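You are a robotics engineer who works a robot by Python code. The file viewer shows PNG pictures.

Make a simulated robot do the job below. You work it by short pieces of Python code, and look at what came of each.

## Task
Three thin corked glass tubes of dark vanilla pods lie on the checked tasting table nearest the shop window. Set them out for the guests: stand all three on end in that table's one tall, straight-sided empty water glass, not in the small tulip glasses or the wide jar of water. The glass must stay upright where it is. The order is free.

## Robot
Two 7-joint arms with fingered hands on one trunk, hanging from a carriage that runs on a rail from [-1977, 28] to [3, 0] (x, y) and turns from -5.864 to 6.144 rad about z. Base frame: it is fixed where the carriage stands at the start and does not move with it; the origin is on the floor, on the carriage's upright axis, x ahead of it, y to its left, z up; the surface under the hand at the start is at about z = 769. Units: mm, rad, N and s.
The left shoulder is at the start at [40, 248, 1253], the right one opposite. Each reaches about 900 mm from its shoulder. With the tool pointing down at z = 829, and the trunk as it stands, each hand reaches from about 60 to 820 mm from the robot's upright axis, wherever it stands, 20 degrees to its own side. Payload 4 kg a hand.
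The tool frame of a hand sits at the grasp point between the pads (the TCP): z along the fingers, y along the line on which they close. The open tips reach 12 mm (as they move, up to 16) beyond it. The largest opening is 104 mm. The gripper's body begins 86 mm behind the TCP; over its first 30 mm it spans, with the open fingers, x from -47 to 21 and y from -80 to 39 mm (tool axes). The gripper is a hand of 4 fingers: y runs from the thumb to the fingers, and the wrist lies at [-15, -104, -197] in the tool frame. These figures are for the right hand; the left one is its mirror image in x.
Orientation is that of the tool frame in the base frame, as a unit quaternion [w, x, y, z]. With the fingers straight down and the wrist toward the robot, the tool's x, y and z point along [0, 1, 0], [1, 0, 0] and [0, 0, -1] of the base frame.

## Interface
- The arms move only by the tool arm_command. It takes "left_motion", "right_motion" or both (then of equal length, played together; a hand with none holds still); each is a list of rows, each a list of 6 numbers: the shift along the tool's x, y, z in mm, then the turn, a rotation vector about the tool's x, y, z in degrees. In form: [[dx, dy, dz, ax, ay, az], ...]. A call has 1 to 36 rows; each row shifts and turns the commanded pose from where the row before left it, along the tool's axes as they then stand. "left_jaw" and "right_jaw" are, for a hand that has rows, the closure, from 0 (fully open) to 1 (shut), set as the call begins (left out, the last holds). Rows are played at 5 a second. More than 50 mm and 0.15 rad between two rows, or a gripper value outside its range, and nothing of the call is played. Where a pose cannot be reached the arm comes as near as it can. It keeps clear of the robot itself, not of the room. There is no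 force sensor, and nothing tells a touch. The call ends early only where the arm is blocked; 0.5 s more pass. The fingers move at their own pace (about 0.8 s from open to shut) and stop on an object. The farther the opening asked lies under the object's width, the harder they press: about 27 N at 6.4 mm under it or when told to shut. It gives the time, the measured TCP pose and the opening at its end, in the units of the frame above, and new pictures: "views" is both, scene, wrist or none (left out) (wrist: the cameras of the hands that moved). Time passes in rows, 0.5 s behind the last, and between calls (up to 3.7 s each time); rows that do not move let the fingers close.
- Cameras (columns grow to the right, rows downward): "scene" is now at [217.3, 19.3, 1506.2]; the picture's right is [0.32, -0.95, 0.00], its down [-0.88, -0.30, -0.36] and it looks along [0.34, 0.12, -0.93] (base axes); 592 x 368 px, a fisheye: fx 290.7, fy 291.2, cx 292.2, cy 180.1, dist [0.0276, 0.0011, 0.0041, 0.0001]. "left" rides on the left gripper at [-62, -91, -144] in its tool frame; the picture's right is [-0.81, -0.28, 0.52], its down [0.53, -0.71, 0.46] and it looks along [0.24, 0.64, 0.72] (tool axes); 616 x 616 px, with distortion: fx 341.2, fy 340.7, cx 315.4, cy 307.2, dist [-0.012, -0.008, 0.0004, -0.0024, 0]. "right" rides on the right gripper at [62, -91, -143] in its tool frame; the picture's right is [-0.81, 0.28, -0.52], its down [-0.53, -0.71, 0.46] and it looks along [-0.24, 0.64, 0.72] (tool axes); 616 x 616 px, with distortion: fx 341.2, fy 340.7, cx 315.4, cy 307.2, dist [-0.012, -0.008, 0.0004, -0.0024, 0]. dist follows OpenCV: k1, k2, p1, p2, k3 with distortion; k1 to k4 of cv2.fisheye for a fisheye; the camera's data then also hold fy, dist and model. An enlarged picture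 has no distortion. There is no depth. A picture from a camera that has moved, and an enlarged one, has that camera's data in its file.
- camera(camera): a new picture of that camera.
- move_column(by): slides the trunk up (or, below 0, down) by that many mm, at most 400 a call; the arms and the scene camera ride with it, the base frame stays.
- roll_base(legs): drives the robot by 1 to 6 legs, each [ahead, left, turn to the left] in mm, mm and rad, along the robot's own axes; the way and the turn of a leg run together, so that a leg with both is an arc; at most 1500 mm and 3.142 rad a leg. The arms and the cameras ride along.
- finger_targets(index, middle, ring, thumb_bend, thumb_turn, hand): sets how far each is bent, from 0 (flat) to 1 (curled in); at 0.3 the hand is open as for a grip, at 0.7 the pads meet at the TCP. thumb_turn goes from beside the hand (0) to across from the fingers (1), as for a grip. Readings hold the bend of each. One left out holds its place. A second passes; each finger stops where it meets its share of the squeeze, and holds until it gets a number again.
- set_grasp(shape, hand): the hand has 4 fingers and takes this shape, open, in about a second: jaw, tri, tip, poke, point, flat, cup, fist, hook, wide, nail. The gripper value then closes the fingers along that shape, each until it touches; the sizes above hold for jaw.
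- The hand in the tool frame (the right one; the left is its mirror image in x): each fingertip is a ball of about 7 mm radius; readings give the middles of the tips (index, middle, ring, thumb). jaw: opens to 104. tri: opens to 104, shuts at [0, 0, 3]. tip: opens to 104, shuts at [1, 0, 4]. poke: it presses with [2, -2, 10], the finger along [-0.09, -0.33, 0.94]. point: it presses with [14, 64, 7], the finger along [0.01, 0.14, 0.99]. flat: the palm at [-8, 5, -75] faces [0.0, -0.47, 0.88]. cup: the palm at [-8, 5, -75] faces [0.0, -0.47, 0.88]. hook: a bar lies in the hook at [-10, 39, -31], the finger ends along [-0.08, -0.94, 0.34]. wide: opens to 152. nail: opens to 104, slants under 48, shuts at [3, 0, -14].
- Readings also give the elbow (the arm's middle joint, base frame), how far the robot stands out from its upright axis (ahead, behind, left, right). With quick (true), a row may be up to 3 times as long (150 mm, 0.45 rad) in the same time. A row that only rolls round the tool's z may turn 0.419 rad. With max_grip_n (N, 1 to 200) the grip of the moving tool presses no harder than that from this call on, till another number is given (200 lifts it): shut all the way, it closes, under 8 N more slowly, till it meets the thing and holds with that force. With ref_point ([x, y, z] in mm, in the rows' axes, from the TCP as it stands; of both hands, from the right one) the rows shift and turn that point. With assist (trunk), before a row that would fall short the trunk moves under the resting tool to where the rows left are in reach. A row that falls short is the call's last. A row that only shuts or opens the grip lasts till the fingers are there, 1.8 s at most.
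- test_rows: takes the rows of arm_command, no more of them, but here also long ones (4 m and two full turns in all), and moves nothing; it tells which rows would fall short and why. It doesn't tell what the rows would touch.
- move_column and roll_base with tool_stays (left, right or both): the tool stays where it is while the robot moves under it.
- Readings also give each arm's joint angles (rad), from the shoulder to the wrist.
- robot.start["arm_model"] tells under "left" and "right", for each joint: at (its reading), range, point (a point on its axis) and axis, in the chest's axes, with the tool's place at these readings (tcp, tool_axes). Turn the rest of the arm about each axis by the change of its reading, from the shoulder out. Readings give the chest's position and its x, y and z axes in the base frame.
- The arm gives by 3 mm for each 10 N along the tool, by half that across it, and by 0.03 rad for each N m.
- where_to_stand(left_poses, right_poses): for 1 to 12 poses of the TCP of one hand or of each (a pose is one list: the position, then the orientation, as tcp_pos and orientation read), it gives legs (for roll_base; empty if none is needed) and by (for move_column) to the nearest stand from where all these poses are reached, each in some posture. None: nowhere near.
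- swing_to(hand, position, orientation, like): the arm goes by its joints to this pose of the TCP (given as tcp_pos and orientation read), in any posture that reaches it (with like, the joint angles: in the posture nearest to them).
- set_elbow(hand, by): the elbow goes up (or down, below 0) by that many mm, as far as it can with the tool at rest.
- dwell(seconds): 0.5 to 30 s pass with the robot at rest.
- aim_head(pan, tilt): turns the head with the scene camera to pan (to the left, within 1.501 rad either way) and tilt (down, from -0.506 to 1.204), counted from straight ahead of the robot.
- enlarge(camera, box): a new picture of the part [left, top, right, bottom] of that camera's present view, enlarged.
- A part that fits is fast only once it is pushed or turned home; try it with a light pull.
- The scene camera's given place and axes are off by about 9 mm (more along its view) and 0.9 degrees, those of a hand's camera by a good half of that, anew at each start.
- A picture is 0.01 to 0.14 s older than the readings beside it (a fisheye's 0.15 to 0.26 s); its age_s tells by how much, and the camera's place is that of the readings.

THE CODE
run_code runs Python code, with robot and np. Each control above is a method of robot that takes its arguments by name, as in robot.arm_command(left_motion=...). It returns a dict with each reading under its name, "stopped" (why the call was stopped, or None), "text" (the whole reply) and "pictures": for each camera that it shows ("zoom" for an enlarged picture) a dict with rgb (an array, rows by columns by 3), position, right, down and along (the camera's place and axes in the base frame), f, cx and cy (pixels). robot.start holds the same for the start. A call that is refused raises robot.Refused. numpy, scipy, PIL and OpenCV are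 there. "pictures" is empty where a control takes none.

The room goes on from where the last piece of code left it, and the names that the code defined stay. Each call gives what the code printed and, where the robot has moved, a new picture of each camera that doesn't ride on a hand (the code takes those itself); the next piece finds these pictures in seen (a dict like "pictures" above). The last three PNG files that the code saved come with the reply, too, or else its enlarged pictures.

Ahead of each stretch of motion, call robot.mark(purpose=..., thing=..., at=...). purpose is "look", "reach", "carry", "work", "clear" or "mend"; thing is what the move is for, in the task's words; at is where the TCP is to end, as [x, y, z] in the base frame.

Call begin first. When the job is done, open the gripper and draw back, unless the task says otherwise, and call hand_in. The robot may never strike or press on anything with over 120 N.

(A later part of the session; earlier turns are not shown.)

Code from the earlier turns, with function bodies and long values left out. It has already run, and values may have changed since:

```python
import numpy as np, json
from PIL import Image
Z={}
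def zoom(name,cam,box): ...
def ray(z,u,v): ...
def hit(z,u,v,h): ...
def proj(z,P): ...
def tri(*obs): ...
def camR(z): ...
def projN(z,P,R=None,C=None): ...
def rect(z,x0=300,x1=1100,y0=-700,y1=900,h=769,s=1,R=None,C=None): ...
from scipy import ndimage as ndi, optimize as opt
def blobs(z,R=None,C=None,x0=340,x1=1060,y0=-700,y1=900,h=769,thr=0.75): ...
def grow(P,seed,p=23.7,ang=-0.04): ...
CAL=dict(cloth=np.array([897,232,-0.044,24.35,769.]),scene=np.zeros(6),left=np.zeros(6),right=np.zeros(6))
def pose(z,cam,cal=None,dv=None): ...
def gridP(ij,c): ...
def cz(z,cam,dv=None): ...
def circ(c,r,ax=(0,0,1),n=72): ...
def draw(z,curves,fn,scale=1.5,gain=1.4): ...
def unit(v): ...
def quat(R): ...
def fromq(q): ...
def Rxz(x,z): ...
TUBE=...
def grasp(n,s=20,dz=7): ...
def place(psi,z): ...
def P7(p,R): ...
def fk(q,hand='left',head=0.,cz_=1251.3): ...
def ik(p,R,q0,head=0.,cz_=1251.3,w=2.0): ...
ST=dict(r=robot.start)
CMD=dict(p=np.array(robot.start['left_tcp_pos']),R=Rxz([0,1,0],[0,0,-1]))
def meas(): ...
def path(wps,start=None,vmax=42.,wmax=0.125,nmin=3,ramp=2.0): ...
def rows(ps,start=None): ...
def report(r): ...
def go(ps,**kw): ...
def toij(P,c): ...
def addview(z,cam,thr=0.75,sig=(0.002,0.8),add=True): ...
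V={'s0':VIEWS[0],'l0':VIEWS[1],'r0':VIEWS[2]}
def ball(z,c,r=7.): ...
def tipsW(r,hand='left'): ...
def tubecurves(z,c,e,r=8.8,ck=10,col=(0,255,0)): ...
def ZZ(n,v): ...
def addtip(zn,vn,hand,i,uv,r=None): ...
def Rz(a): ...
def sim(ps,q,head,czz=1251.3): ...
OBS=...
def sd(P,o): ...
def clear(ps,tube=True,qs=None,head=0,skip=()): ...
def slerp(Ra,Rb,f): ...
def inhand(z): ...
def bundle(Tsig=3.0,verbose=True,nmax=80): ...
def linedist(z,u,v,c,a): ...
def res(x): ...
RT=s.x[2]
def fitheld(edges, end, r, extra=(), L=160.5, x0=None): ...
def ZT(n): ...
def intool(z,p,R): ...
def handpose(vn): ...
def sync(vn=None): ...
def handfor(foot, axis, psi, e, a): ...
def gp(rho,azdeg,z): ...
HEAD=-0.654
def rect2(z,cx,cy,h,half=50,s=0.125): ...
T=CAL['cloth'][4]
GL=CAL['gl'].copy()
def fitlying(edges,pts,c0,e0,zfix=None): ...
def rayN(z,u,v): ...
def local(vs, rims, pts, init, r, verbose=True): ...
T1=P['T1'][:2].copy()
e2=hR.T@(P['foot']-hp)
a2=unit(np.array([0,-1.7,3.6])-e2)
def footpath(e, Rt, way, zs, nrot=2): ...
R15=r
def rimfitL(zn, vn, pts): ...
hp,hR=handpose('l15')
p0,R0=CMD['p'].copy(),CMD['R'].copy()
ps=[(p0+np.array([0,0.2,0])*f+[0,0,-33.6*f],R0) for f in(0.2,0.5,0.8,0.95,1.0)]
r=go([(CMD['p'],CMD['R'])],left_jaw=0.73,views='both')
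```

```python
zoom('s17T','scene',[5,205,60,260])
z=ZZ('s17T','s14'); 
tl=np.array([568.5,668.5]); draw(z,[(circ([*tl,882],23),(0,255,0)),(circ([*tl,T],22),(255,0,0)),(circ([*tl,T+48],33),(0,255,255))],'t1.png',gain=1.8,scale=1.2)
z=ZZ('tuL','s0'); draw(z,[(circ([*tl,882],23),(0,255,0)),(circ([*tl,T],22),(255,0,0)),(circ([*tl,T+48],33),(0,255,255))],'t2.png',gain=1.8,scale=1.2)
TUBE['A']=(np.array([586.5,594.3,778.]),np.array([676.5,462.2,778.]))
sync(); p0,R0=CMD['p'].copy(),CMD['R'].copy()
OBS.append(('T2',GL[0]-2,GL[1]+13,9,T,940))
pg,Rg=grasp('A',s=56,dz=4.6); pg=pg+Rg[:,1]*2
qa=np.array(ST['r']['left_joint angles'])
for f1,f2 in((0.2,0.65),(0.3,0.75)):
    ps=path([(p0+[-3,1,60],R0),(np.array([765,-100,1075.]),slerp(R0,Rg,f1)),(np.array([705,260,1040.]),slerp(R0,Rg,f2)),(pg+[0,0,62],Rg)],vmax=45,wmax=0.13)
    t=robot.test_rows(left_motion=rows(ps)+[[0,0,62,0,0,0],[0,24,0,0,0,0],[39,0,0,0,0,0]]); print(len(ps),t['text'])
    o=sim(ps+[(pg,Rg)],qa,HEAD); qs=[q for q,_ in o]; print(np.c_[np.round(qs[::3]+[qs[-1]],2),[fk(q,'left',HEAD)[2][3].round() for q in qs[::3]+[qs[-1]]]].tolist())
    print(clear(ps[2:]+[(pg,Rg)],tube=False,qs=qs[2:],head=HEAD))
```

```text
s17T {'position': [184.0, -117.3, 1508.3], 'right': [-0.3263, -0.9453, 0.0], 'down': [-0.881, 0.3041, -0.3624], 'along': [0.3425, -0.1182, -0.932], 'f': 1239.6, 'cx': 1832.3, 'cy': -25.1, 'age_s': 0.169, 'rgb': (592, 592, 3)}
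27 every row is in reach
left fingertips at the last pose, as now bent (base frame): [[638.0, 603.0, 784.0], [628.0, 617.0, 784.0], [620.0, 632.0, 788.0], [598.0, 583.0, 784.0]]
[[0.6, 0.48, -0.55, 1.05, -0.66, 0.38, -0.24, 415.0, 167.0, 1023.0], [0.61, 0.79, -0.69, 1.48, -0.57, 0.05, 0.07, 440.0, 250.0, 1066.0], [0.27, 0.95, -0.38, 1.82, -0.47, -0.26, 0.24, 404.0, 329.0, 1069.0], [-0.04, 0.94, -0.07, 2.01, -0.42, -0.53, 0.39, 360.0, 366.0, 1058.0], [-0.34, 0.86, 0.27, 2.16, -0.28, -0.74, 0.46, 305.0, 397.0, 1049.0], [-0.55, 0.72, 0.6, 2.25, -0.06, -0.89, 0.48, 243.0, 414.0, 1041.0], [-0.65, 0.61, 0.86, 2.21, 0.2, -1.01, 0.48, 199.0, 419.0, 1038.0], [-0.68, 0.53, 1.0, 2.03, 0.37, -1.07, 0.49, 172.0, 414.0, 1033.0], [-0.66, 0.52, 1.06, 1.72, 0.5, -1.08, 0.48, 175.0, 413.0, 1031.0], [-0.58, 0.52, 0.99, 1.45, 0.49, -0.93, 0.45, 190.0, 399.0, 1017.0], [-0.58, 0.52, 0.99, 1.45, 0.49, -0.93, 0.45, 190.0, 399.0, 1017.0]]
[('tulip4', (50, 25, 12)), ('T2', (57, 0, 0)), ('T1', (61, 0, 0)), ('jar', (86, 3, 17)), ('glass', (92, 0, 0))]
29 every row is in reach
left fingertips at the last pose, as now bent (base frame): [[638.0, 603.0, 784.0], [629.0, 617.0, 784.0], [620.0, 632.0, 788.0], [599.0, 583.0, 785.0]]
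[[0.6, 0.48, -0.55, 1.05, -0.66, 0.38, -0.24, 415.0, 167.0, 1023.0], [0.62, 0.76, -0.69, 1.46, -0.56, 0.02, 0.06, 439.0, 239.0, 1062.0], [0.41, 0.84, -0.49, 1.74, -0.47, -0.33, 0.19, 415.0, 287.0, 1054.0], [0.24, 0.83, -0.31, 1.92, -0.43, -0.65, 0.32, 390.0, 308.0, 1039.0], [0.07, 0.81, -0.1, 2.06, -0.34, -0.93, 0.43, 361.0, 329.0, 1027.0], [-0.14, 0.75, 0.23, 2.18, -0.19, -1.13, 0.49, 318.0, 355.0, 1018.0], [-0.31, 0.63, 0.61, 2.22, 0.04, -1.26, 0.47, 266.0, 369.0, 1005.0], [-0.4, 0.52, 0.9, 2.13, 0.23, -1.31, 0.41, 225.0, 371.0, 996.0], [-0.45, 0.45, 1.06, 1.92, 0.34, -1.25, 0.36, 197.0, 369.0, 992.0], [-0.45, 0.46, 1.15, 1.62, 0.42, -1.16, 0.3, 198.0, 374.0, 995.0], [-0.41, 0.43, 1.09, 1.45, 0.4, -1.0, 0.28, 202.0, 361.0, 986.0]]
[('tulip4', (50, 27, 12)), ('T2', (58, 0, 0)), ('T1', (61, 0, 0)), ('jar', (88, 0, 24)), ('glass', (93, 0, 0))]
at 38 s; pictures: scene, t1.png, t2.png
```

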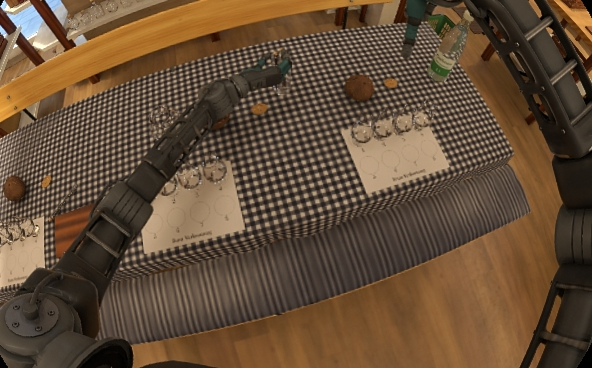

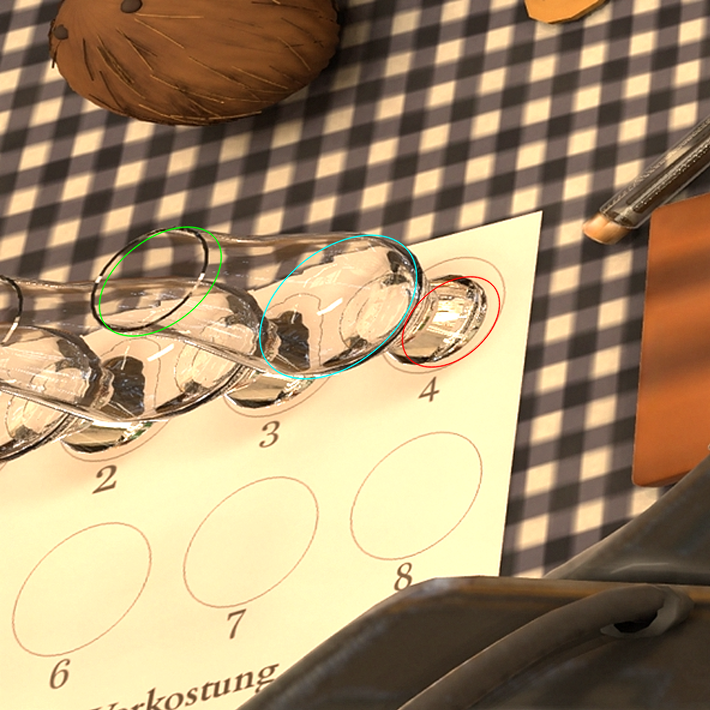

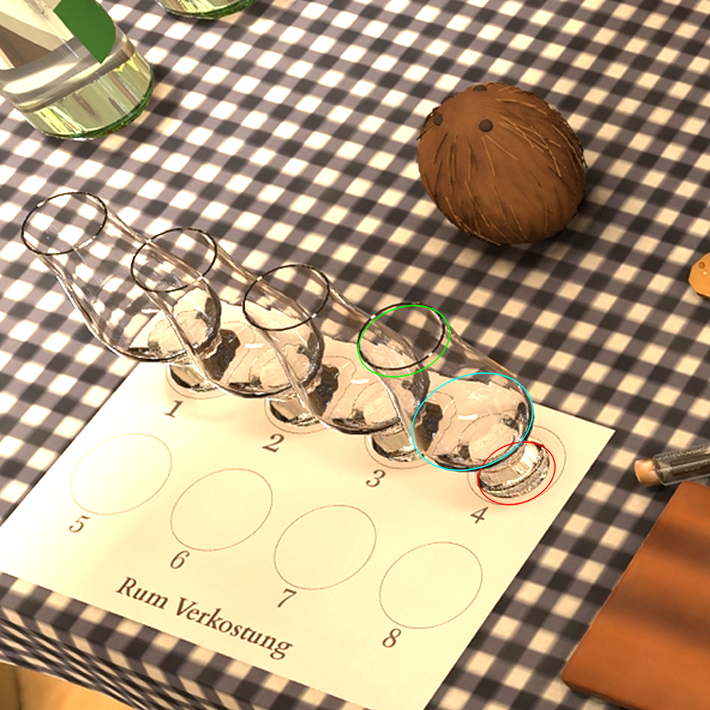

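```python
f1,f2=0.2,0.65
ps=path([(p0+[-3,1,60],R0),(np.array([765,-100,1075.]),slerp(R0,Rg,f1)),(np.array([705,260,1040.]),slerp(R0,Rg,f2)),(pg+[0,0,62],Rg)],vmax=45,wmax=0.13)
robot.mark(purpose='reach',thing='last vanilla tube, beside the board',at=[float(v) for v in pg])
r=go(ps,views='both'); Z['l18']=r['pictures']['left']; Z['s18']=r['pictures']['scene']; R18=r
Image.fromarray(Z['l18']['rgb']).save('l18.png')
zoom('r18g','right',[0,205,105,310]); zoom('s18g','scene',[255,38,315,98])
for n in('r18g','s18g'): draw(Z[n],[],n+'.png',gain=1.8,scale=1.2)
```

```text
t 44.0 stopped None tcp [620.8 548.8 850.4] err [ 1.1 -0.3  5.8] [ 0.1  -0.05  0.19] w 26.3
 tips [[-6.0, 21.0, 4.1], [11.1, 20.9, 4.0], [27.7, 22.2, -0.3], [0.2, -22.4, 3.3]] bend [0.59, 0.59, 0.59, 0.59, 1.0]
 q [-0.716, 0.578, 1.058, 1.587, 0.579, -1.04, 0.525] elbow [181.4, 425.7, 1052.1] chest [-0.3, 0.6, 1254.5] [0.5, -0.8, -0.652]
r18g {'position': [462.1, -328.0, 1353.7], 'right': [-0.2759, -0.8102, 0.517], 'down': [-0.8902, 0.0126, -0.4554], 'along': [0.3624, -0.5859, -0.7248], 'f': 1933.9, 'cx': 1809.8, 'cy': 594.9, 'age_s': 0.085, 'rgb': (616, 616, 3)}
s18g {'position': [183.8, -117.3, 1507.6], 'right': [-0.3263, -0.9453, 0.0], 'down': [-0.8811, 0.3041, -0.3623], 'along': [0.3424, -0.1182, -0.9321], 'f': 2208.4, 'cx': 355.5, 'cy': 1199.6, 'age_s': 0.167, 'rgb': (592, 592, 3)}
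at 44 s; pictures: scene, l18.png, r18g.png, s18g.png
```

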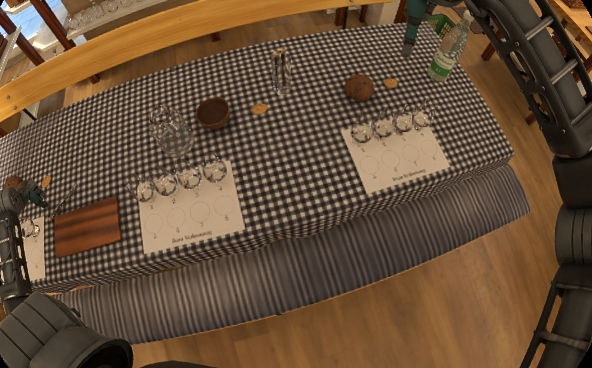

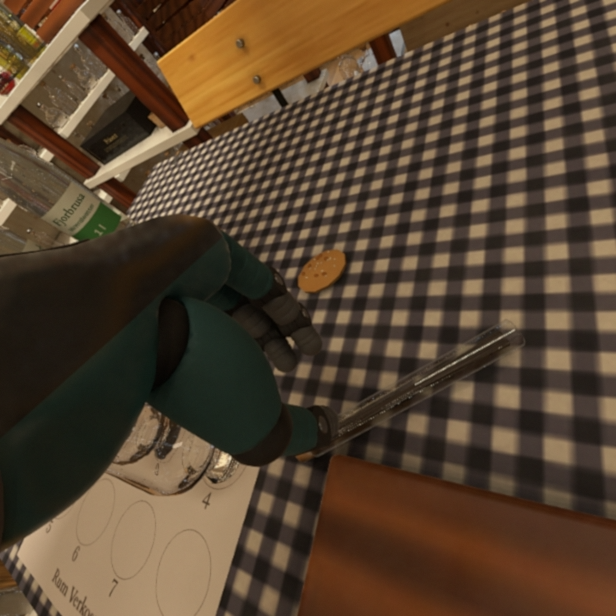

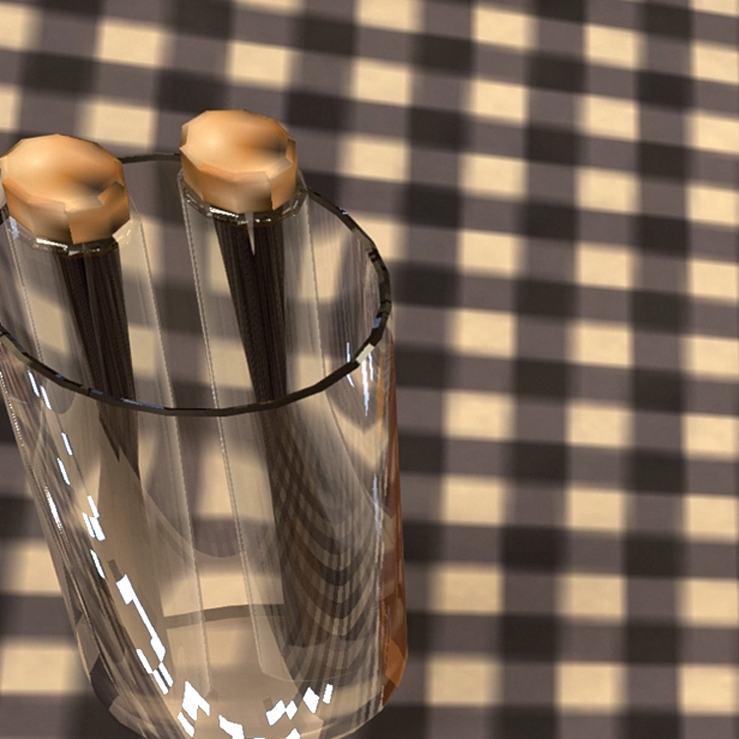

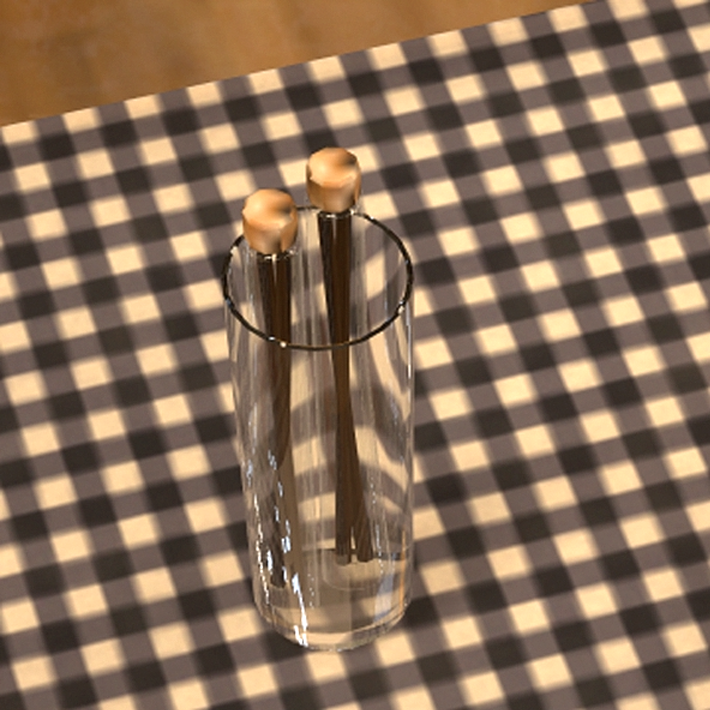

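```python
V['l18']=addview(Z['l18'],'left'); V['l18']['r']=R18
hp,hR=handpose('l18'); print(hp.round(1),R18['left_tcp_pos'])
zoom('l18a','left',[270,370,410,510]); zoom('l18b','left',[440,290,550,400]); zoom('s18a','scene',[25,170,85,230])
V['s18']=addview(Z['s18'],'scene',add=False)
brd=[(np.linspace([589.5,566.7,783],[589.5,480,783],8),(255,0,0)),(np.linspace([589.5,566.7,783],[500,566.7,783],8),(255,0,0))]
for n,v in(('l18a','l18'),('l18b','l18'),('s18a','s18')):
    z=ZZ(n,v); draw(z,tubecurves(z,*TUBE['A'],RT)+brd+[(ball(z,t),(0,255,255)) for t in hp+np.array(R18['left_fingertips'])@hR.T],n+'.png',gain=1.8,scale=1.2)
```

```text
view left 238 of 251 med 0.27 [ 0.05 -0.12 -0.05] [-1.   2.2 -1.9]
[619.7 551.2 848.7] [620.8, 548.8, 850.4]
l18a {'position': [580.2, 446.4, 993.7], 'right': [0.2292, -0.825, -0.5165], 'down': [-0.8895, 0.038, -0.4554], 'along': [0.3953, 0.5638, -0.7251], 'f': 1482.7, 'cx': 198.7, 'cy': -273.3, 'age_s': 0.089, 'rgb': (616, 616, 3)}
l18b {'position': [580.2, 446.4, 993.7], 'right': [0.2292, -0.825, -0.5165], 'down': [-0.8895, 0.038, -0.4554], 'along': [0.3953, 0.5638, -0.7251], 'f': 1861.6, 'cx': -682.8, 'cy': 99.0, 'age_s': 0.089, 'rgb': (616, 616, 3)}
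s18a {'position': [183.8, -117.3, 1507.6], 'right': [-0.3263, -0.9453, 0.0], 'down': [-0.8811, 0.3041, -0.3623], 'along': [0.3424, -0.1182, -0.9321], 'f': 1408.2, 'cx': 1784.6, 'cy': 162.7, 'age_s': 0.167, 'rgb': (592, 592, 3)}
view scene 706 of 706 med 0.24 [ 0.01 -0.07  0.11] [-0.8 -0.9 -0.5]
at 44 s; pictures: l18a.png, l18b.png, s18a.png
```

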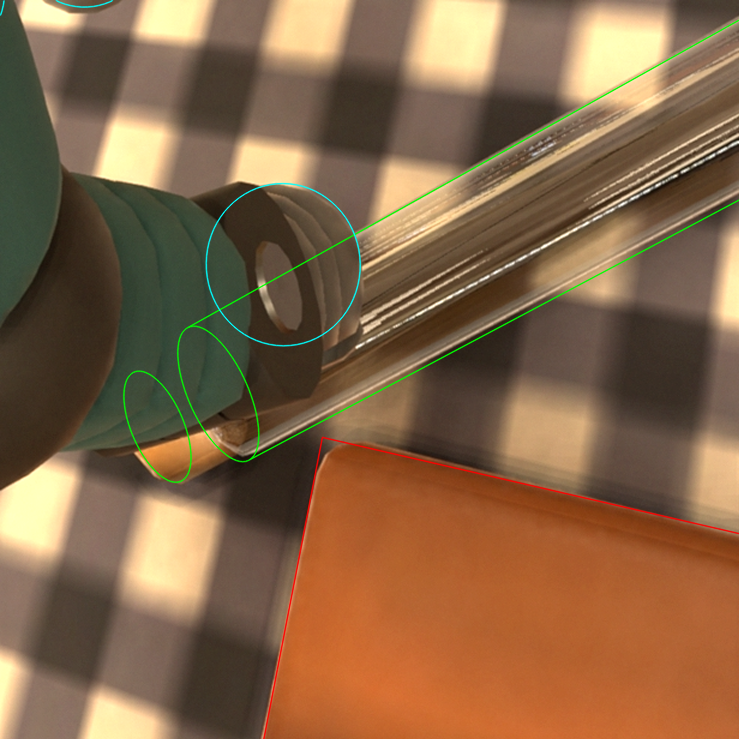

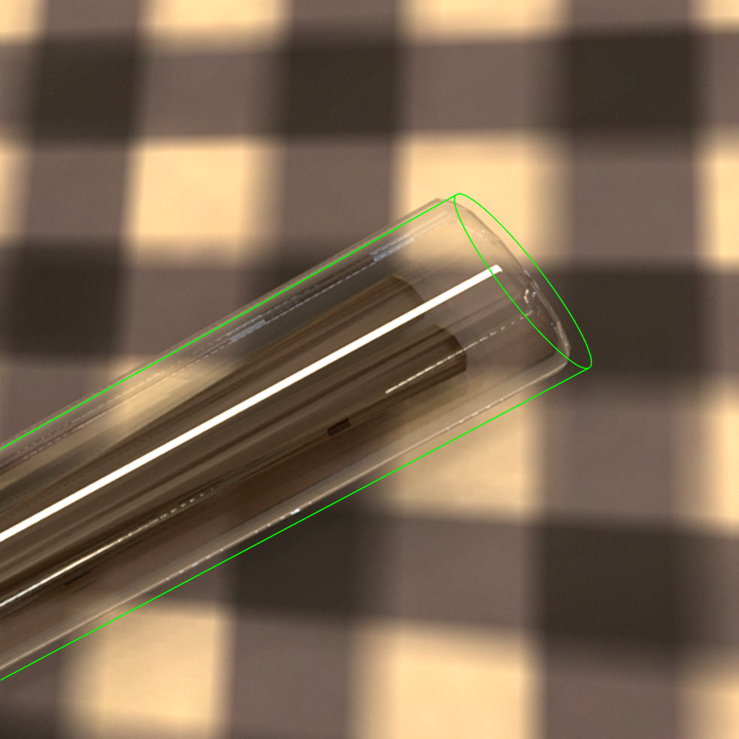

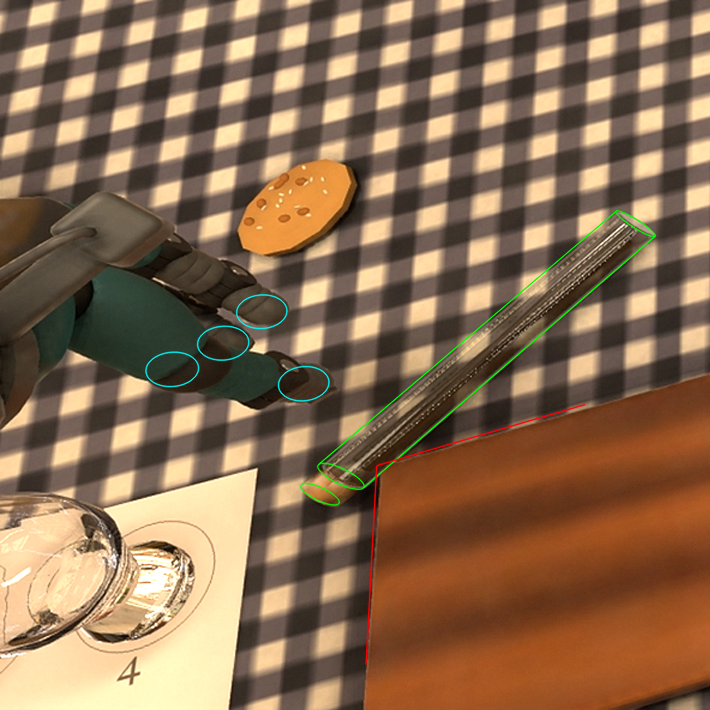

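```python
TUBE['A']=(np.array([586.6,595.0,777.8]),np.array([676.4,463.4,777.8]))
p,R=meas(); CMD['p']=0.75*hp+0.25*p; CMD['R']=slerp(R,hR,0.5)
pg,Rg=grasp('A',s=60,dz=5.0); yv=Rg[:,1]; pg=pg+yv*2
dn=path([(pg,Rg)],vmax=20,ramp=1.5)
ps=dn+[(pg,Rg)]+[(pg+yv*d,Rg) for d in(3,8,14,19,23,25)]
print(len(dn),pg,clear(ps,tube=False))
r=go(ps,views='both'); Z['l19']=r['pictures']['left']; Z['s19']=r['pictures']['scene']; R19=r
V['l19']=addview(Z['l19'],'left',add=False); V['s19']=V['s18']
hp,hR=handpose('l19'); print(hp.round(1),R19['left_tcp_pos'])
zoom('s19a','scene',[25,170,85,230])
z=ZZ('s19a','s19'); draw(z,tubecurves(z,*TUBE['A'],RT)+brd+[(ball(z,t),(0,255,255)) for t in hp+np.array(R19['left_fingertips'])@hR.T],'s19a.png',gain=1.8,scale=1.4)
Image.fromarray(Z['l19']['rgb']).save('l19.png')
```

```text
5 [622.07093403 546.56640795 782.8       ] [('tulip4', (53, 6, 12)), ('coco', (100, 11, 7)), ('tulip5', (112, 11, 12)), ('tulip6', (176, 11, 7)), ('tulip0', (199, 4, 17))]
t 46.8 stopped None tcp [642.9 558.9 783.2] err [ 0.2 -1.8  0.4] [ 0.46  0.14 -0.1 ] w 27.6
 tips [[-6.0, 21.0, 4.1], [11.1, 20.9, 4.0], [27.7, 22.2, -0.3], [0.2, -22.4, 3.3]] bend [0.59, 0.59, 0.59, 0.59, 1.0]
 q [-0.595, 0.632, 0.92, 1.333, 0.543, -0.874, 0.499] elbow [213.9, 414.6, 1035.3] chest [-0.1, 0.5, 1254.3] [0.5, -0.8, -0.652]
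view left 181 of 198 med 0.31 [ 0.02 -0.08 -0.1 ] [-0.9  1.4 -0.3]
[643.1 561.6 781.6] [642.9, 558.9, 783.2]
s19a {'position': [184.0, -117.3, 1507.3], 'right': [-0.3263, -0.9453, 0.0001], 'down': [-0.881, 0.3041, -0.3624], 'along': [0.3425, -0.1183, -0.932], 'f': 1408.2, 'cx': 1784.6, 'cy': 162.7, 'age_s': 0.178, 'rgb': (592, 592, 3)}
at 47 s; pictures: scene, s19a.png, l19.png
```

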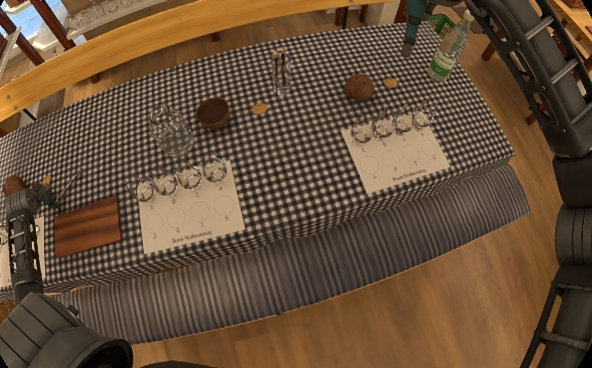

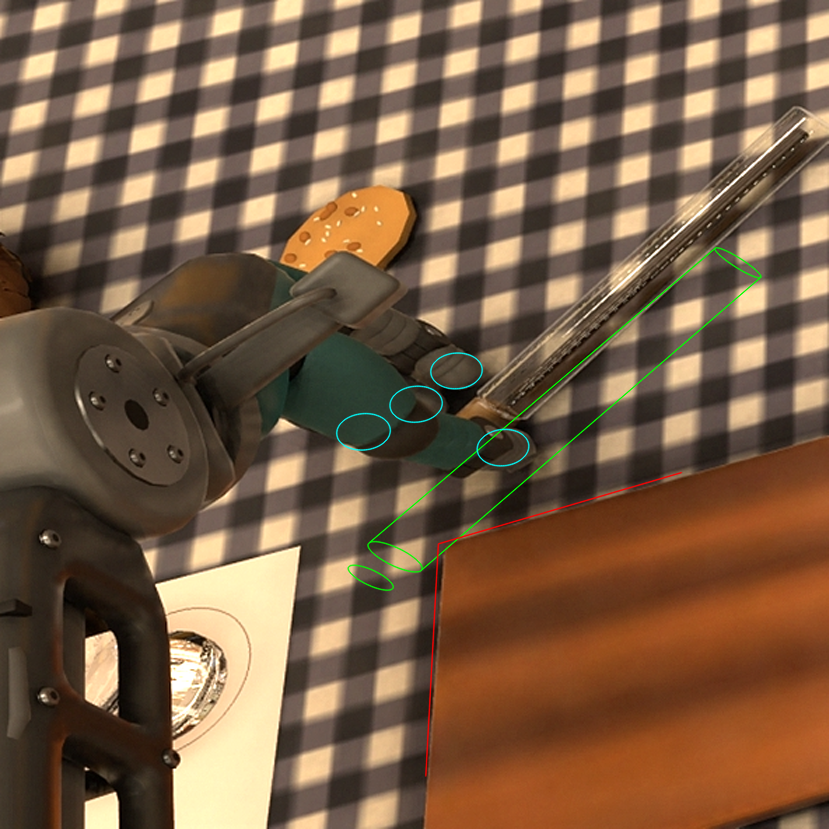

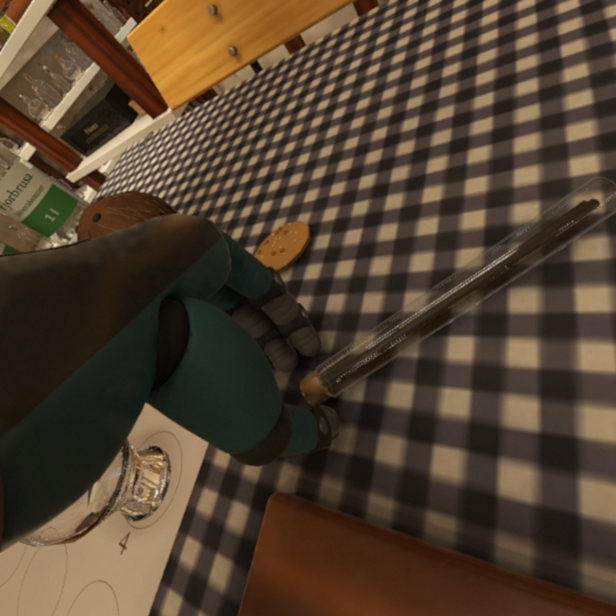

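```python
r=robot.camera(camera='left'); print(r['text'][:200]); Z['l20']=r['pictures']['left']
print(np.abs(Z['l20']['rgb'].astype(int)-Z['l19']['rgb']).mean())
V['l20']=addview(Z['l20'],'left',add=False)
zoom('l20a','left',[240,290,420,470]); zoom('l20b','left',[496,150,616,270]); zoom('s20a','scene',[35,160,95,220])
for n in('l20a','l20b','s20a'): draw(Z[n],[],n+'.png',gain=2,scale=1.0)
```

```text
taken
6.005473625400573
view left 180 of 197 med 0.3 [ 0.02 -0.08 -0.1 ] [-0.9  1.4 -0.3]
l20a {'position': [603.8, 456.9, 924.7], 'right': [0.2257, -0.8221, -0.5227], 'down': [-0.8909, 0.043, -0.4522], 'along': [0.3942, 0.5677, -0.7227], 'f': 1159.4, 'cx': 256.7, 'cy': 58.7, 'age_s': 0.1, 'rgb': (616, 616, 3)}
l20b {'position': [603.8, 456.9, 924.7], 'right': [0.2257, -0.8221, -0.5227], 'down': [-0.8909, 0.043, -0.4522], 'along': [0.3942, 0.5677, -0.7227], 'f': 1650.1, 'cx': -881.0, 'cy': 790.0, 'age_s': 0.1, 'rgb': (616, 616, 3)}
s20a {'position': [184.0, -117.3, 1507.3], 'right': [-0.3263, -0.9453, 0.0001], 'down': [-0.881, 0.3041, -0.3624], 'along': [0.3425, -0.1183, -0.932], 'f': 1517.8, 'cx': 1794.1, 'cy': 226.3, 'age_s': 0.178, 'rgb': (592, 592, 3)}
at 47 s; pictures: l20a.png, l20b.png, s20a.png
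```

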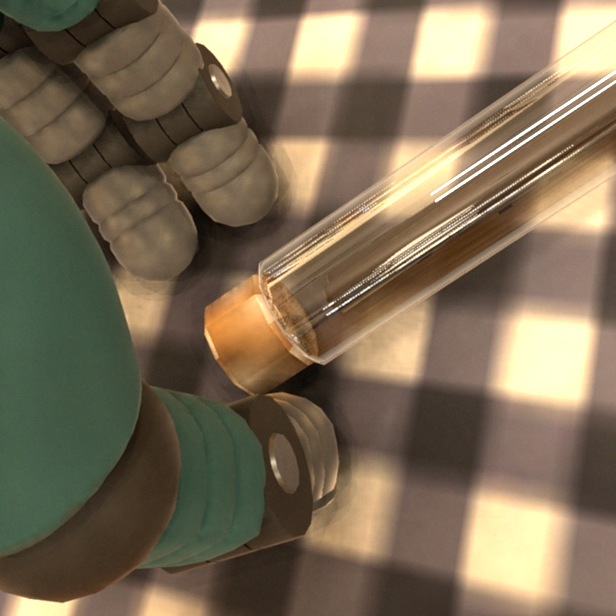

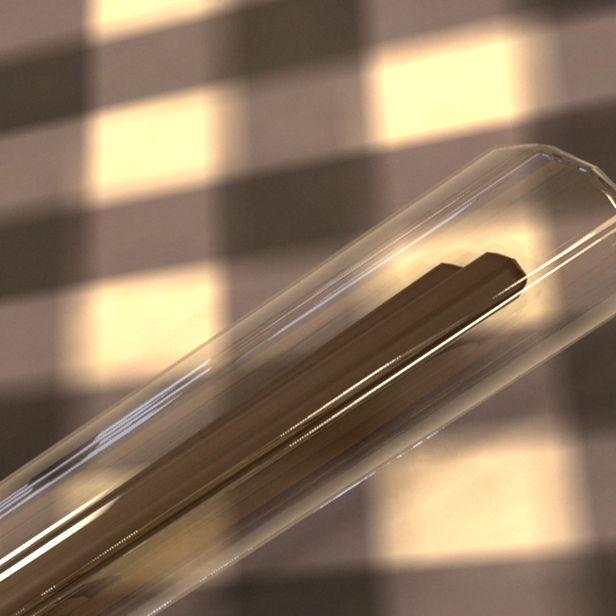

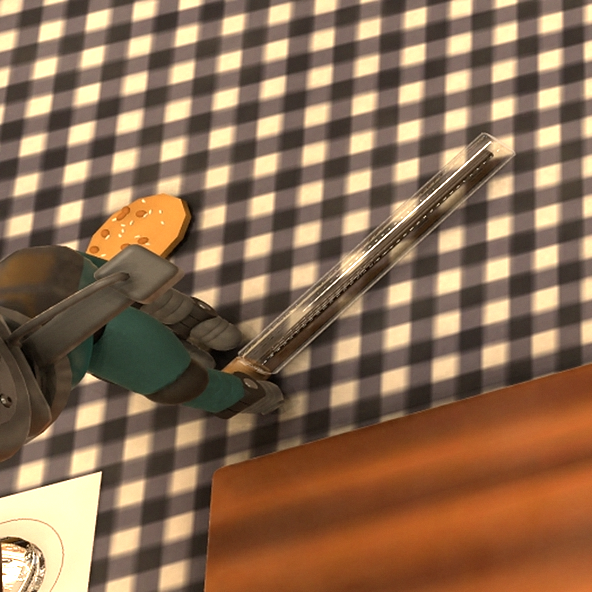

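```python
V['s20']=V['s18']
ed=[(ZZ('l20a','l20'),[(262,261),(430,147),(580,46),(323,362),(470,266),(610,175)]),(ZZ('l20b','l20'),[(0,484),(250,314),(490,151),(150,616),(400,458),(610,323)]),(ZZ('s20a','s20'),[(241,352),(480,135),(277,373),(514,158)])]
pts=[(ZZ('l20a','l20'),292,311,10,0.5),(ZZ('s20a','s20'),258,363,10,1.0),(ZZ('s20a','s20'),498,145,160,1.0)]
cA,eA=fitlying(ed,pts,np.array([639,566,777.8]),np.array([735,440,777.8]))
cA,eA=fitlying(ed,pts,cA,eA,zfix=T+9)
hp,hR=handpose('l20'); print('in tool',(hR.T@(cA-hp)).round(1),(hR.T@(eA-hp)).round(1))
for n,v in(('l20a','l20'),('s20a','s20')):
    z=ZZ(n,v); draw(z,tubecurves(z,cA,eA,RT),n+'.png',gain=1.8,scale=1.2)
```

```text
[638.9 564.5 772.1] [735.2 436.8 772.1] [-0.4 -0.3 -0.6 -0.2 -0.5 -0.7 -0.   0.   0.1 -0.3  0.3  0.5 -1.3  0.6
 -0.6  0.2  0.4  0.3  0.3 -0.9 -0.7 -1.2  0.3 -0.2  0.   0.  -0.3]
[637.1 560.9 777.8] [733.4 433.1 777.8] [-0.6 -0.6 -0.7 -1.7 -2.  -2.2 -0.2 -0.2 -0.1 -1.8 -1.2 -1.1 -5.2 -3.3
  3.1  3.8  0.4 -0.3 -0.1 -1.9  0.4 -0.8 -0.1  1.4  0.9  0.   0. ]
in tool [ 2.8 -5.4  3.9] [-157.     2.7    3. ]
at 47 s; pictures: l20a.png, s20a.png
```

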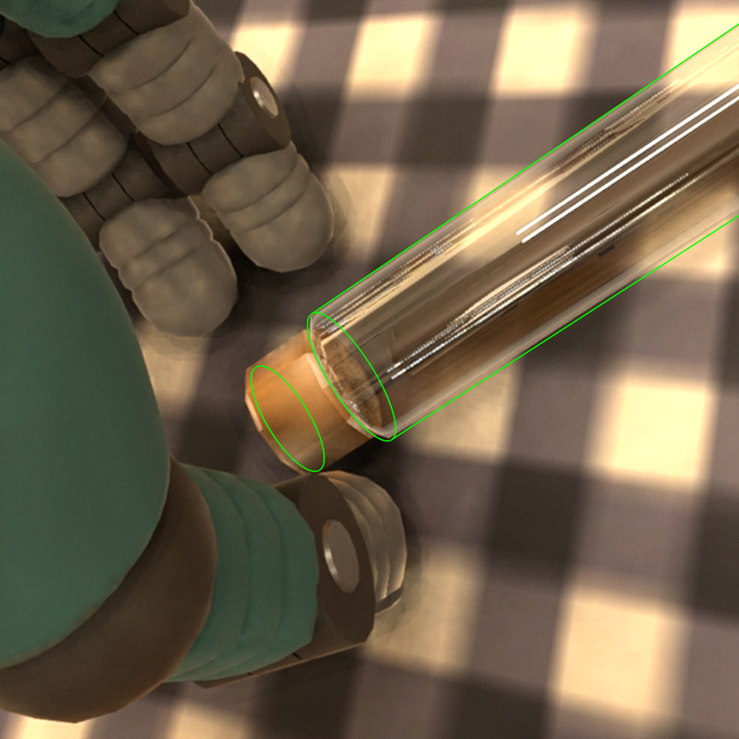

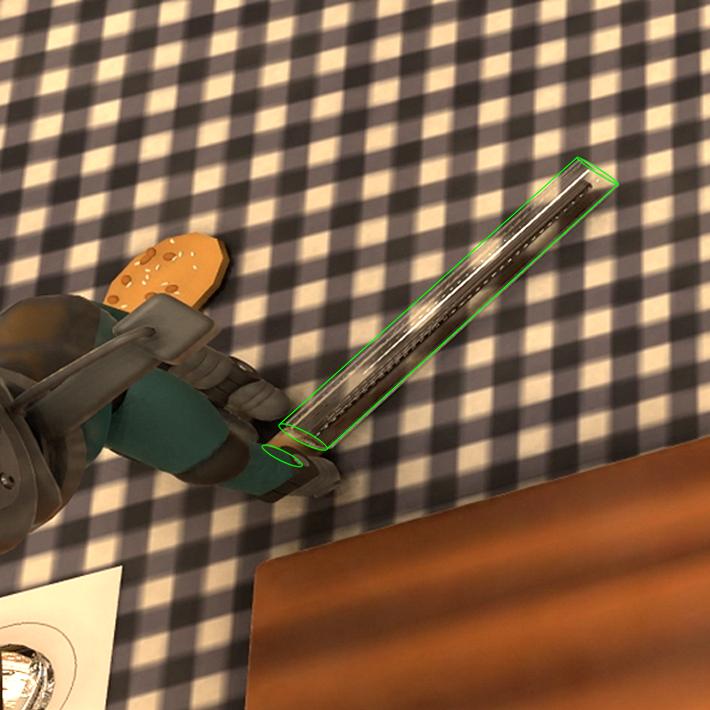

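```python
aA=unit(cA-eA); TUBE['A']=(cA+aA*0.8,eA+aA*0.8)
CMD['p'],CMD['R']=hp.copy(),slerp(meas()[1],hR,0.5)
pg,Rg=grasp('A',s=17,dz=4.7); pg=pg+Rg[:,1]*1.0
robot.mark(purpose='reach',thing='last vanilla tube, behind its cork',at=[float(v) for v in pg])
p0,R0=CMD['p'].copy(),CMD['R'].copy(); d=R0.T@(pg-p0); print(d)
ps=[(p0+R0@(d*np.array(f)),slerp(R0,Rg,f[0])) for f in((0.15,0.7,0.5),(0.6,1,1),(1,1,1))]
r=go(ps,views='wrist'); Z['l21']=r['pictures']['left']; R21=r
V['l21']=addview(Z['l21'],'left',add=False); hp,hR=handpose('l21'); print(hp.round(1),(hR.T@(TUBE['A'][0]-hp)).round(1))
zoom('l21a','left',[240,290,420,470])
Image.fromarray(np.clip(np.hstack([Z['l2a']['rgb'],Z['l21a']['rgb']])*2.,0,255).astype('u1')).save('cmp.png')
```

```text
[-13.33360828  -3.61281844  -0.92562437]
t 47.6 stopped None tcp [646.2 547.8 785. ] err [-1.4 -0.8  2.5] [-0.    0.26  0.03] w 27.3
 tips [[-6.0, 21.0, 4.1], [11.1, 20.9, 4.0], [27.7, 22.2, -0.3], [0.2, -22.4, 3.3]] bend [0.59, 0.59, 0.59, 0.59, 1.0]
 q [-0.564, 0.621, 0.906, 1.363, 0.478, -0.925, 0.581] elbow [217.9, 410.6, 1031.1] chest [0.0, 0.5, 1254.3] [0.5, -0.8, -0.652]
view left 183 of 207 med 0.31 [0.03 0.01 0.05] [-1.   2.6 -1.6]
[646.6 549.4 782.9] [15.7 -0.6  5.2]
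l21a {'position': [612.8, 442.6, 928.0], 'right': [0.2633, -0.8142, -0.5174], 'down': [-0.8922, -0.0015, -0.4516], 'along': [0.3668, 0.5805, -0.7269], 'f': 1159.4, 'cx': 256.7, 'cy': 58.7, 'age_s': 0.086, 'rgb': (616, 616, 3)}
at 48 s; pictures: scene, cmp.png
```

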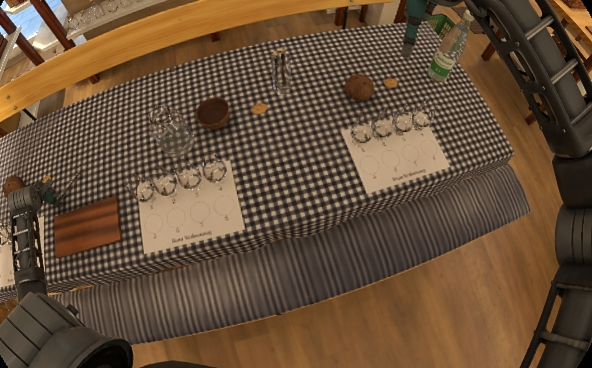

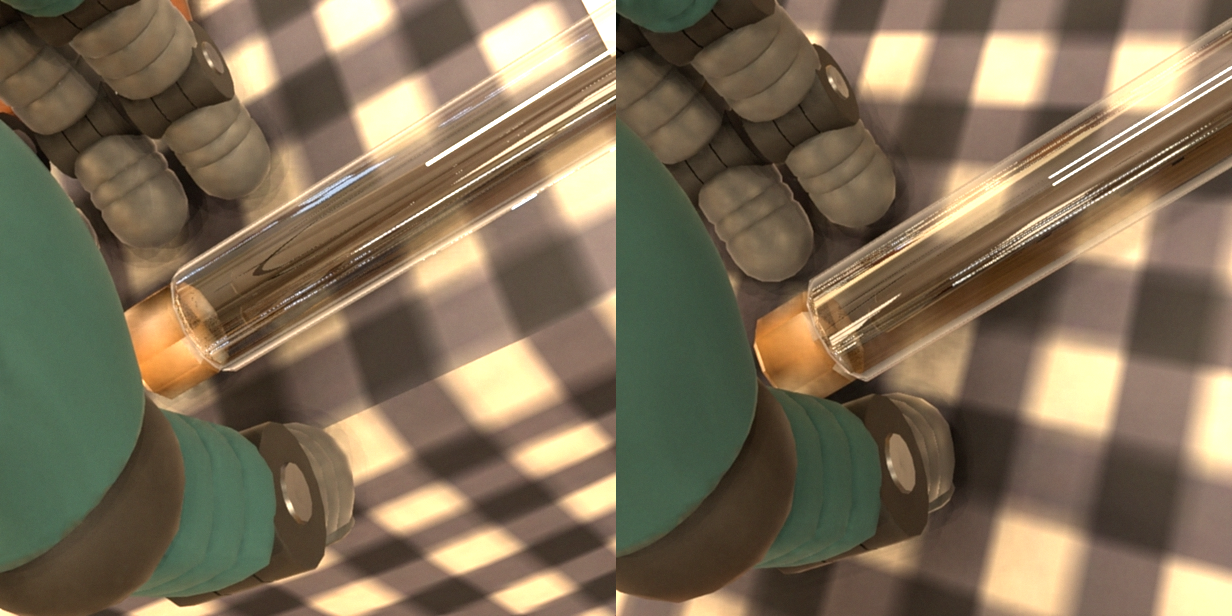

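```python
sync('l21')
r=go([(CMD['p'],CMD['R'])],left_jaw=1.0,max_grip_n=12,views='wrist'); Z['l22']=r['pictures']['left']
tp=np.array(r['left_fingertips'])
if 26<tp[0,1]-tp[3,1]<33 and 9<tp[1,1]<17:
    robot.mark(purpose='carry',thing='third vanilla tube to the tall water glass',at=[float(GL[0]),float(GL[1]),925.])
    p0,R0=CMD['p'].copy(),CMD['R'].copy()
    r=go([(p0+[0,0,8],R0),(p0+[0,0,24],R0),(p0+[0,-1,45],R0)],views='wrist'); Z['l23']=r['pictures']['left']; R23=r
    Image.fromarray(np.hstack([Z['l22']['rgb'],Z['l23']['rgb']])).save('l23.png')
else: Image.fromarray(Z['l22']['rgb']).save('l22.png')
```

```text
t 48.7 stopped None tcp [646.1 546.8 783.6] err [-0.3 -1.8 -0.4] [-0.06  0.06  0.06] w 11.5
 tips [[-6.3, 11.9, 4.5], [11.3, 12.6, 4.3], [28.1, 5.8, 0.5], [0.0, -15.5, 3.4]] bend [0.66, 0.66, 0.7, 0.64, 1.0]
 q [-0.564, 0.623, 0.906, 1.361, 0.478, -0.925, 0.579] elbow [217.9, 410.6, 1031.1] chest [-0.2, 0.7, 1254.3] [0.5, -0.8, -0.652]
t 49.8 stopped None tcp [645.8 546.3 827.9] err [-0.6 -1.3 -1.1] [-0.01 -0.1  -0.04] w 12.1
 tips [[-5.1, 12.0, 4.5], [11.3, 12.6, 4.3], [28.1, 5.8, 0.5], [0.0, -15.0, 2.5]] bend [0.66, 0.66, 0.7, 0.64, 1.0]
 q [-0.614, 0.628, 0.981, 1.475, 0.508, -1.031, 0.579] elbow [211.5, 417.6, 1040.9] chest [-0.1, 0.5, 1254.3] [0.5, -0.8, -0.652]
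at 50 s; pictures: scene, l23.png
```

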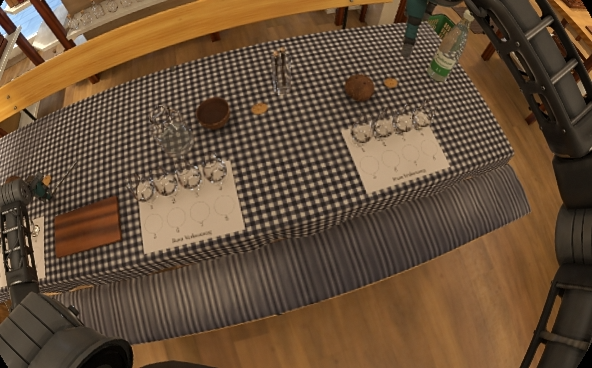

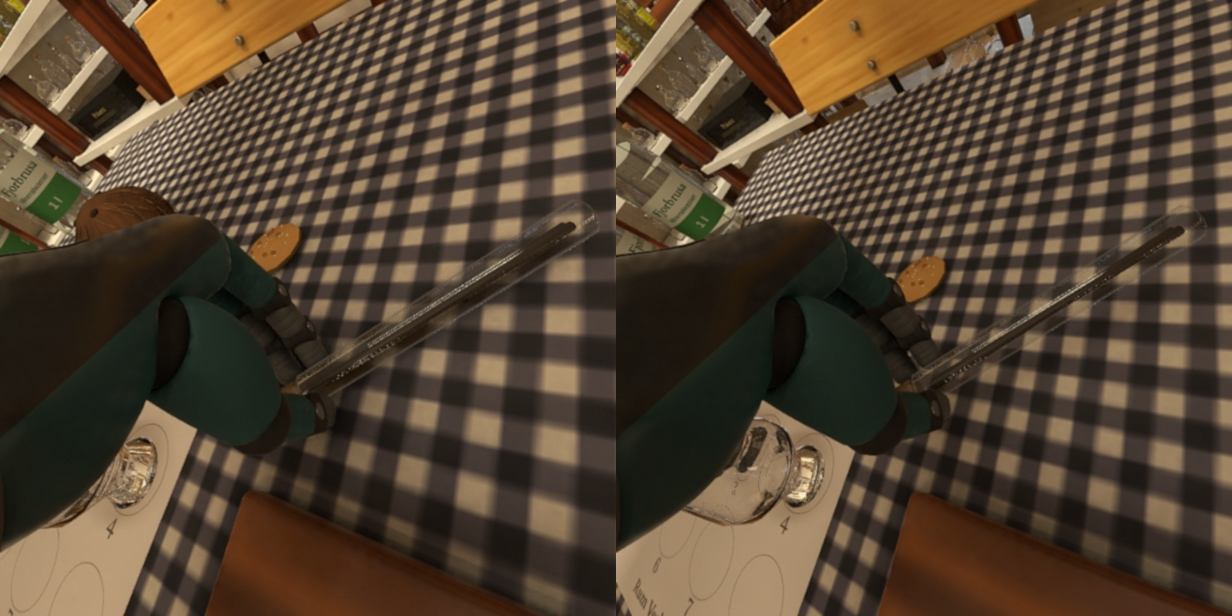

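```python
V['r18']=dict(V['r14']); k=1.2
rims=[('r18g','r18',np.array([(135,158),(170,158),(320,197),(355,228),(382,268),(388,305),(372,343),(330,380),(270,404),(200,412),(130,405),(60,380),(10,339)])/k),
      ('s18g','s18',np.array([(224,280),(232,248),(370,217),(400,243),(411,275),(402,306),(370,335),(322,348),(283,343),(245,322)])/k)]
pts=dict(T1=[('r18g','r18',238/k,143/k),('s18g','s18',333/k,166/k),('l14e','l14',508,209)],T2=[('r18g','r18',63/k,170/k),('s18g','s18',269/k,207/k)])
P=local(['s18','r18','l14'],rims,pts,dict(T1=np.r_[T1,940],T2=gp(13,96,940)),R18)
h=P['T1'][2]; T1=P['T1'][:2]; T2=np.mean([hit(ZZ(a,b),u,v,h)[:2] for a,b,u,v in pts['T2']],0); print((T1-GL[:2]).round(1),(T2-GL[:2]).round(1),[(hit(ZZ(a,b),u,v,h)-GL[:3]).round(1) for a,b,u,v in pts['T2']])
t1=T1-GL[:2]; t2=T2-GL[:2]
for az in range(-175,-125,5):
    f=gp(13.5,az,0)[:2]-GL[:2]; tp=gp(17.5,az,0)[:2]-GL[:2]; row=[]
    for psi in(0.2,0.3,0.4,0.5):
        zz=np.array([np.cos(psi),np.sin(psi)]); yy=np.array([np.sin(psi),-np.cos(psi)])
        row.append(round(min(np.linalg.norm(tp+yy*y-t)-9-8.2 for y in(14,17,20,22,-14,-17,-21) for t in(t1,t2)),1))
    print(az,'gaps',round(np.linalg.norm(f-t1)-18,1),round(np.linalg.norm(f-t2)-18,1),'finger',row)
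```

```text
{'s18': ([-0.08, 0.02, 0.12], [0.3, 0.3, 1.3]), 'r18': ([-0.0, -0.12, 0.02], [-0.4, 1.1, -1.4]), 'l14': ([0.06, -0.05, -0.01], [-0.7, 0.5, 1.8])}
{'r18g': [0.2, -0.1, 0.2, -0.3, -0.0, 0.1, -0.2, -0.4, -0.4, -0.3, -0.1, 0.0, -0.4], 's18g': [0.1, 0.1, -0.0, -0.1, 0.2, 0.1, 0.1, 0.2, 0.0, 0.0], 'T1r18g': 0.2, 'T1s18g': 0.4, 'T1l14e': 0.6, 'T2r18g': 0.0, 'T2s18g': 0.0}
T1 [ 8.2 -8.4 31.2]
T2 [-1.3 13.9 31. ]
[ 8.2 -8.4] [-1.5 14. ] [array([-1.4, 13.9, 31.2]), array([-1.6, 14. , 31.2])]
-175 gaps 4.9 1.3 finger [np.float64(1.6), np.float64(3.0), np.float64(3.8), np.float64(2.1)]
-170 gaps 4.4 2.1 finger [np.float64(1.6), np.float64(3.0), np.float64(4.2), np.float64(2.6)]
-165 gaps 3.8 2.9 finger [np.float64(1.6), np.float64(3.0), np.float64(4.4), np.float64(3.0)]
-160 gaps 3.3 3.7 finger [np.float64(1.4), np.float64(3.0), np.float64(4.4), np.float64(3.3)]
-155 gaps 2.6 4.4 finger [np.float64(1.2), np.float64(2.9), np.float64(4.4), np.float64(3.5)]
-150 gaps 2.0 5.1 finger [np.float64(0.8), np.float64(2.6), np.float64(4.3), np.float64(3.7)]
-145 gaps 1.3 5.7 finger [np.float64(0.2), np.float64(2.3), np.float64(4.0), np.float64(3.9)]
-140 gaps 0.6 6.3 finger [np.float64(-0.5), np.float64(1.6), np.float64(3.7), np.float64(4.0)]
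-135 gaps -0.2 6.8 finger [np.float64(-1.1), np.float64(1.0), np.float64(3.1), np.float64(4.2)]
-130 gaps -1.0 7.3 finger [np.float64(-1.7), np.float64(0.4), np.float64(2.5), np.float64(4.3)]
at 50 s; pictures: none, as the robot has not moved
```

```python
OBS=[o for o in OBS if o[0] not in('T1','T2')]+[('T1',*T1,9,T,940),('T2',*T2,9,T,940)]
sync(); p0,R0=CMD['p'].copy(),CMD['R'].copy()
PSI3=0.37; AZ3=-161
e3=np.array([-144.5,1.5,12.]); a3=unit(np.array([0,-1.5,3.6])-e3)
ax3=unit(gp(17,AZ3,945)-gp(13.3,AZ3,785))
pA=handfor(gp(15,AZ3,958),ax3,PSI3,e3,a3); pB=handfor(gp(13.3,AZ3,784),ax3,PSI3,e3,a3)
ps=path([(np.array([668,470,990.]),slerp(R0,pA[1],0.17)),(np.array([725,180,1125.]),slerp(R0,pA[1],0.55)),(np.array([760,-150,1130.]),slerp(R0,pA[1],0.92)),pA],vmax=42,wmax=0.12)
dn=path([pB],start=pA,vmax=25)
print(len(ps),robot.test_rows(left_motion=rows(ps+dn))['text'])
o=sim(ps+dn,np.array(ST['r']['left_joint angles']),HEAD,1254.3); qs=[q for q,_ in o]; print(np.c_[np.round(qs[::3]+[qs[-1]],2),[fk(q,'left',HEAD)[2][3].round() for q in qs[::3]+[qs[-1]]]].tolist())
print(clear(ps,qs=qs,head=HEAD)); print(clear(dn,tube=False,qs=qs[len(ps):],head=HEAD,skip=('glass',)))
print(np.round([p+R@e3 for p,R in ps]).tolist())
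```

```text
26 every row is in reach
left fingertips at the last pose, as now bent (base frame): [[780.0, -300.0, 925.0], [780.0, -300.0, 941.0], [776.0, -296.0, 958.0], [769.0, -275.0, 930.0]]
[[-0.62, 0.63, 0.99, 1.5, 0.5, -1.04, 0.58, 208.0, 420.0, 1040.0], [-0.72, 0.66, 1.07, 1.81, 0.44, -1.19, 0.57, 201.0, 436.0, 1061.0], [-0.76, 0.77, 1.04, 2.06, 0.33, -1.31, 0.56, 224.0, 450.0, 1085.0], [-0.75, 1.0, 0.9, 2.2, 0.21, -1.43, 0.61, 286.0, 455.0, 1126.0], [-0.75, 1.4, 0.71, 2.22, 0.15, -1.51, 0.73, 373.0, 434.0, 1209.0], [-0.91, 1.87, 0.66, 2.13, 0.15, -1.51, 0.86, 451.0, 350.0, 1302.0], [-1.06, 2.25, 0.71, 1.94, 0.17, -1.46, 0.82, 490.0, 240.0, 1338.0], [-1.15, 2.57, 0.74, 1.69, 0.24, -1.34, 0.72, 493.0, 136.0, 1346.0], [-1.15, 2.57, 0.79, 1.66, 0.19, -1.11, 0.6, 492.0, 135.0, 1347.0], [-1.15, 2.57, 0.75, 1.67, 0.17, -1.08, 0.63, 492.0, 136.0, 1346.0], [-1.15, 2.57, 0.64, 1.71, 0.11, -1.04, 0.77, 493.0, 138.0, 1344.0], [-1.15, 2.57, 0.56, 1.73, 0.07, -0.99, 0.88, 494.0, 140.0, 1342.0], [-1.15, 2.57, 0.55, 1.73, 0.06, -0.99, 0.88, 494.0, 140.0, 1342.0]]
[('T2', (25, 24, 19)), ('T1', (26, 25, 19)), ('glass', (54, 25, 19)), ('tulip4', (77, 0, 2)), ('jar', (79, 14, 19))]
[('T1', (4, 8, 1)), ('T2', (4, 7, 3)), ('tulR', (111, 8, 16)), ('coco2', (127, 8, 11)), ('bowl', (173, 8, 9))]
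[[733.0, 428.0, 824.0], [732.0, 417.0, 850.0], [731.0, 400.0, 883.0], [730.0, 380.0, 914.0], [729.0, 356.0, 940.0], [728.0, 327.0, 961.0], [728.0, 295.0, 978.0], [729.0, 263.0, 992.0], [730.0, 230.0, 1003.0], [731.0, 196.0, 1012.0], [732.0, 163.0, 1018.0], [733.0, 130.0, 1021.0], [734.0, 97.0, 1018.0], [735.0, 68.0, 1012.0], [737.0, 38.0, 1006.0], [740.0, 8.0, 1000.0], [743.0, -22.0, 996.0], [747.0, -52.0, 992.0], [751.0, -83.0, 989.0], [755.0, -115.0, 987.0], [759.0, -148.0, 986.0], [763.0, -182.0, 985.0], [766.0, -217.0, 978.0], [769.0, -253.0, 968.0], [770.0, -279.0, 961.0], [771.0, -288.0, 958.0]]
at 50 s; pictures: scene
```

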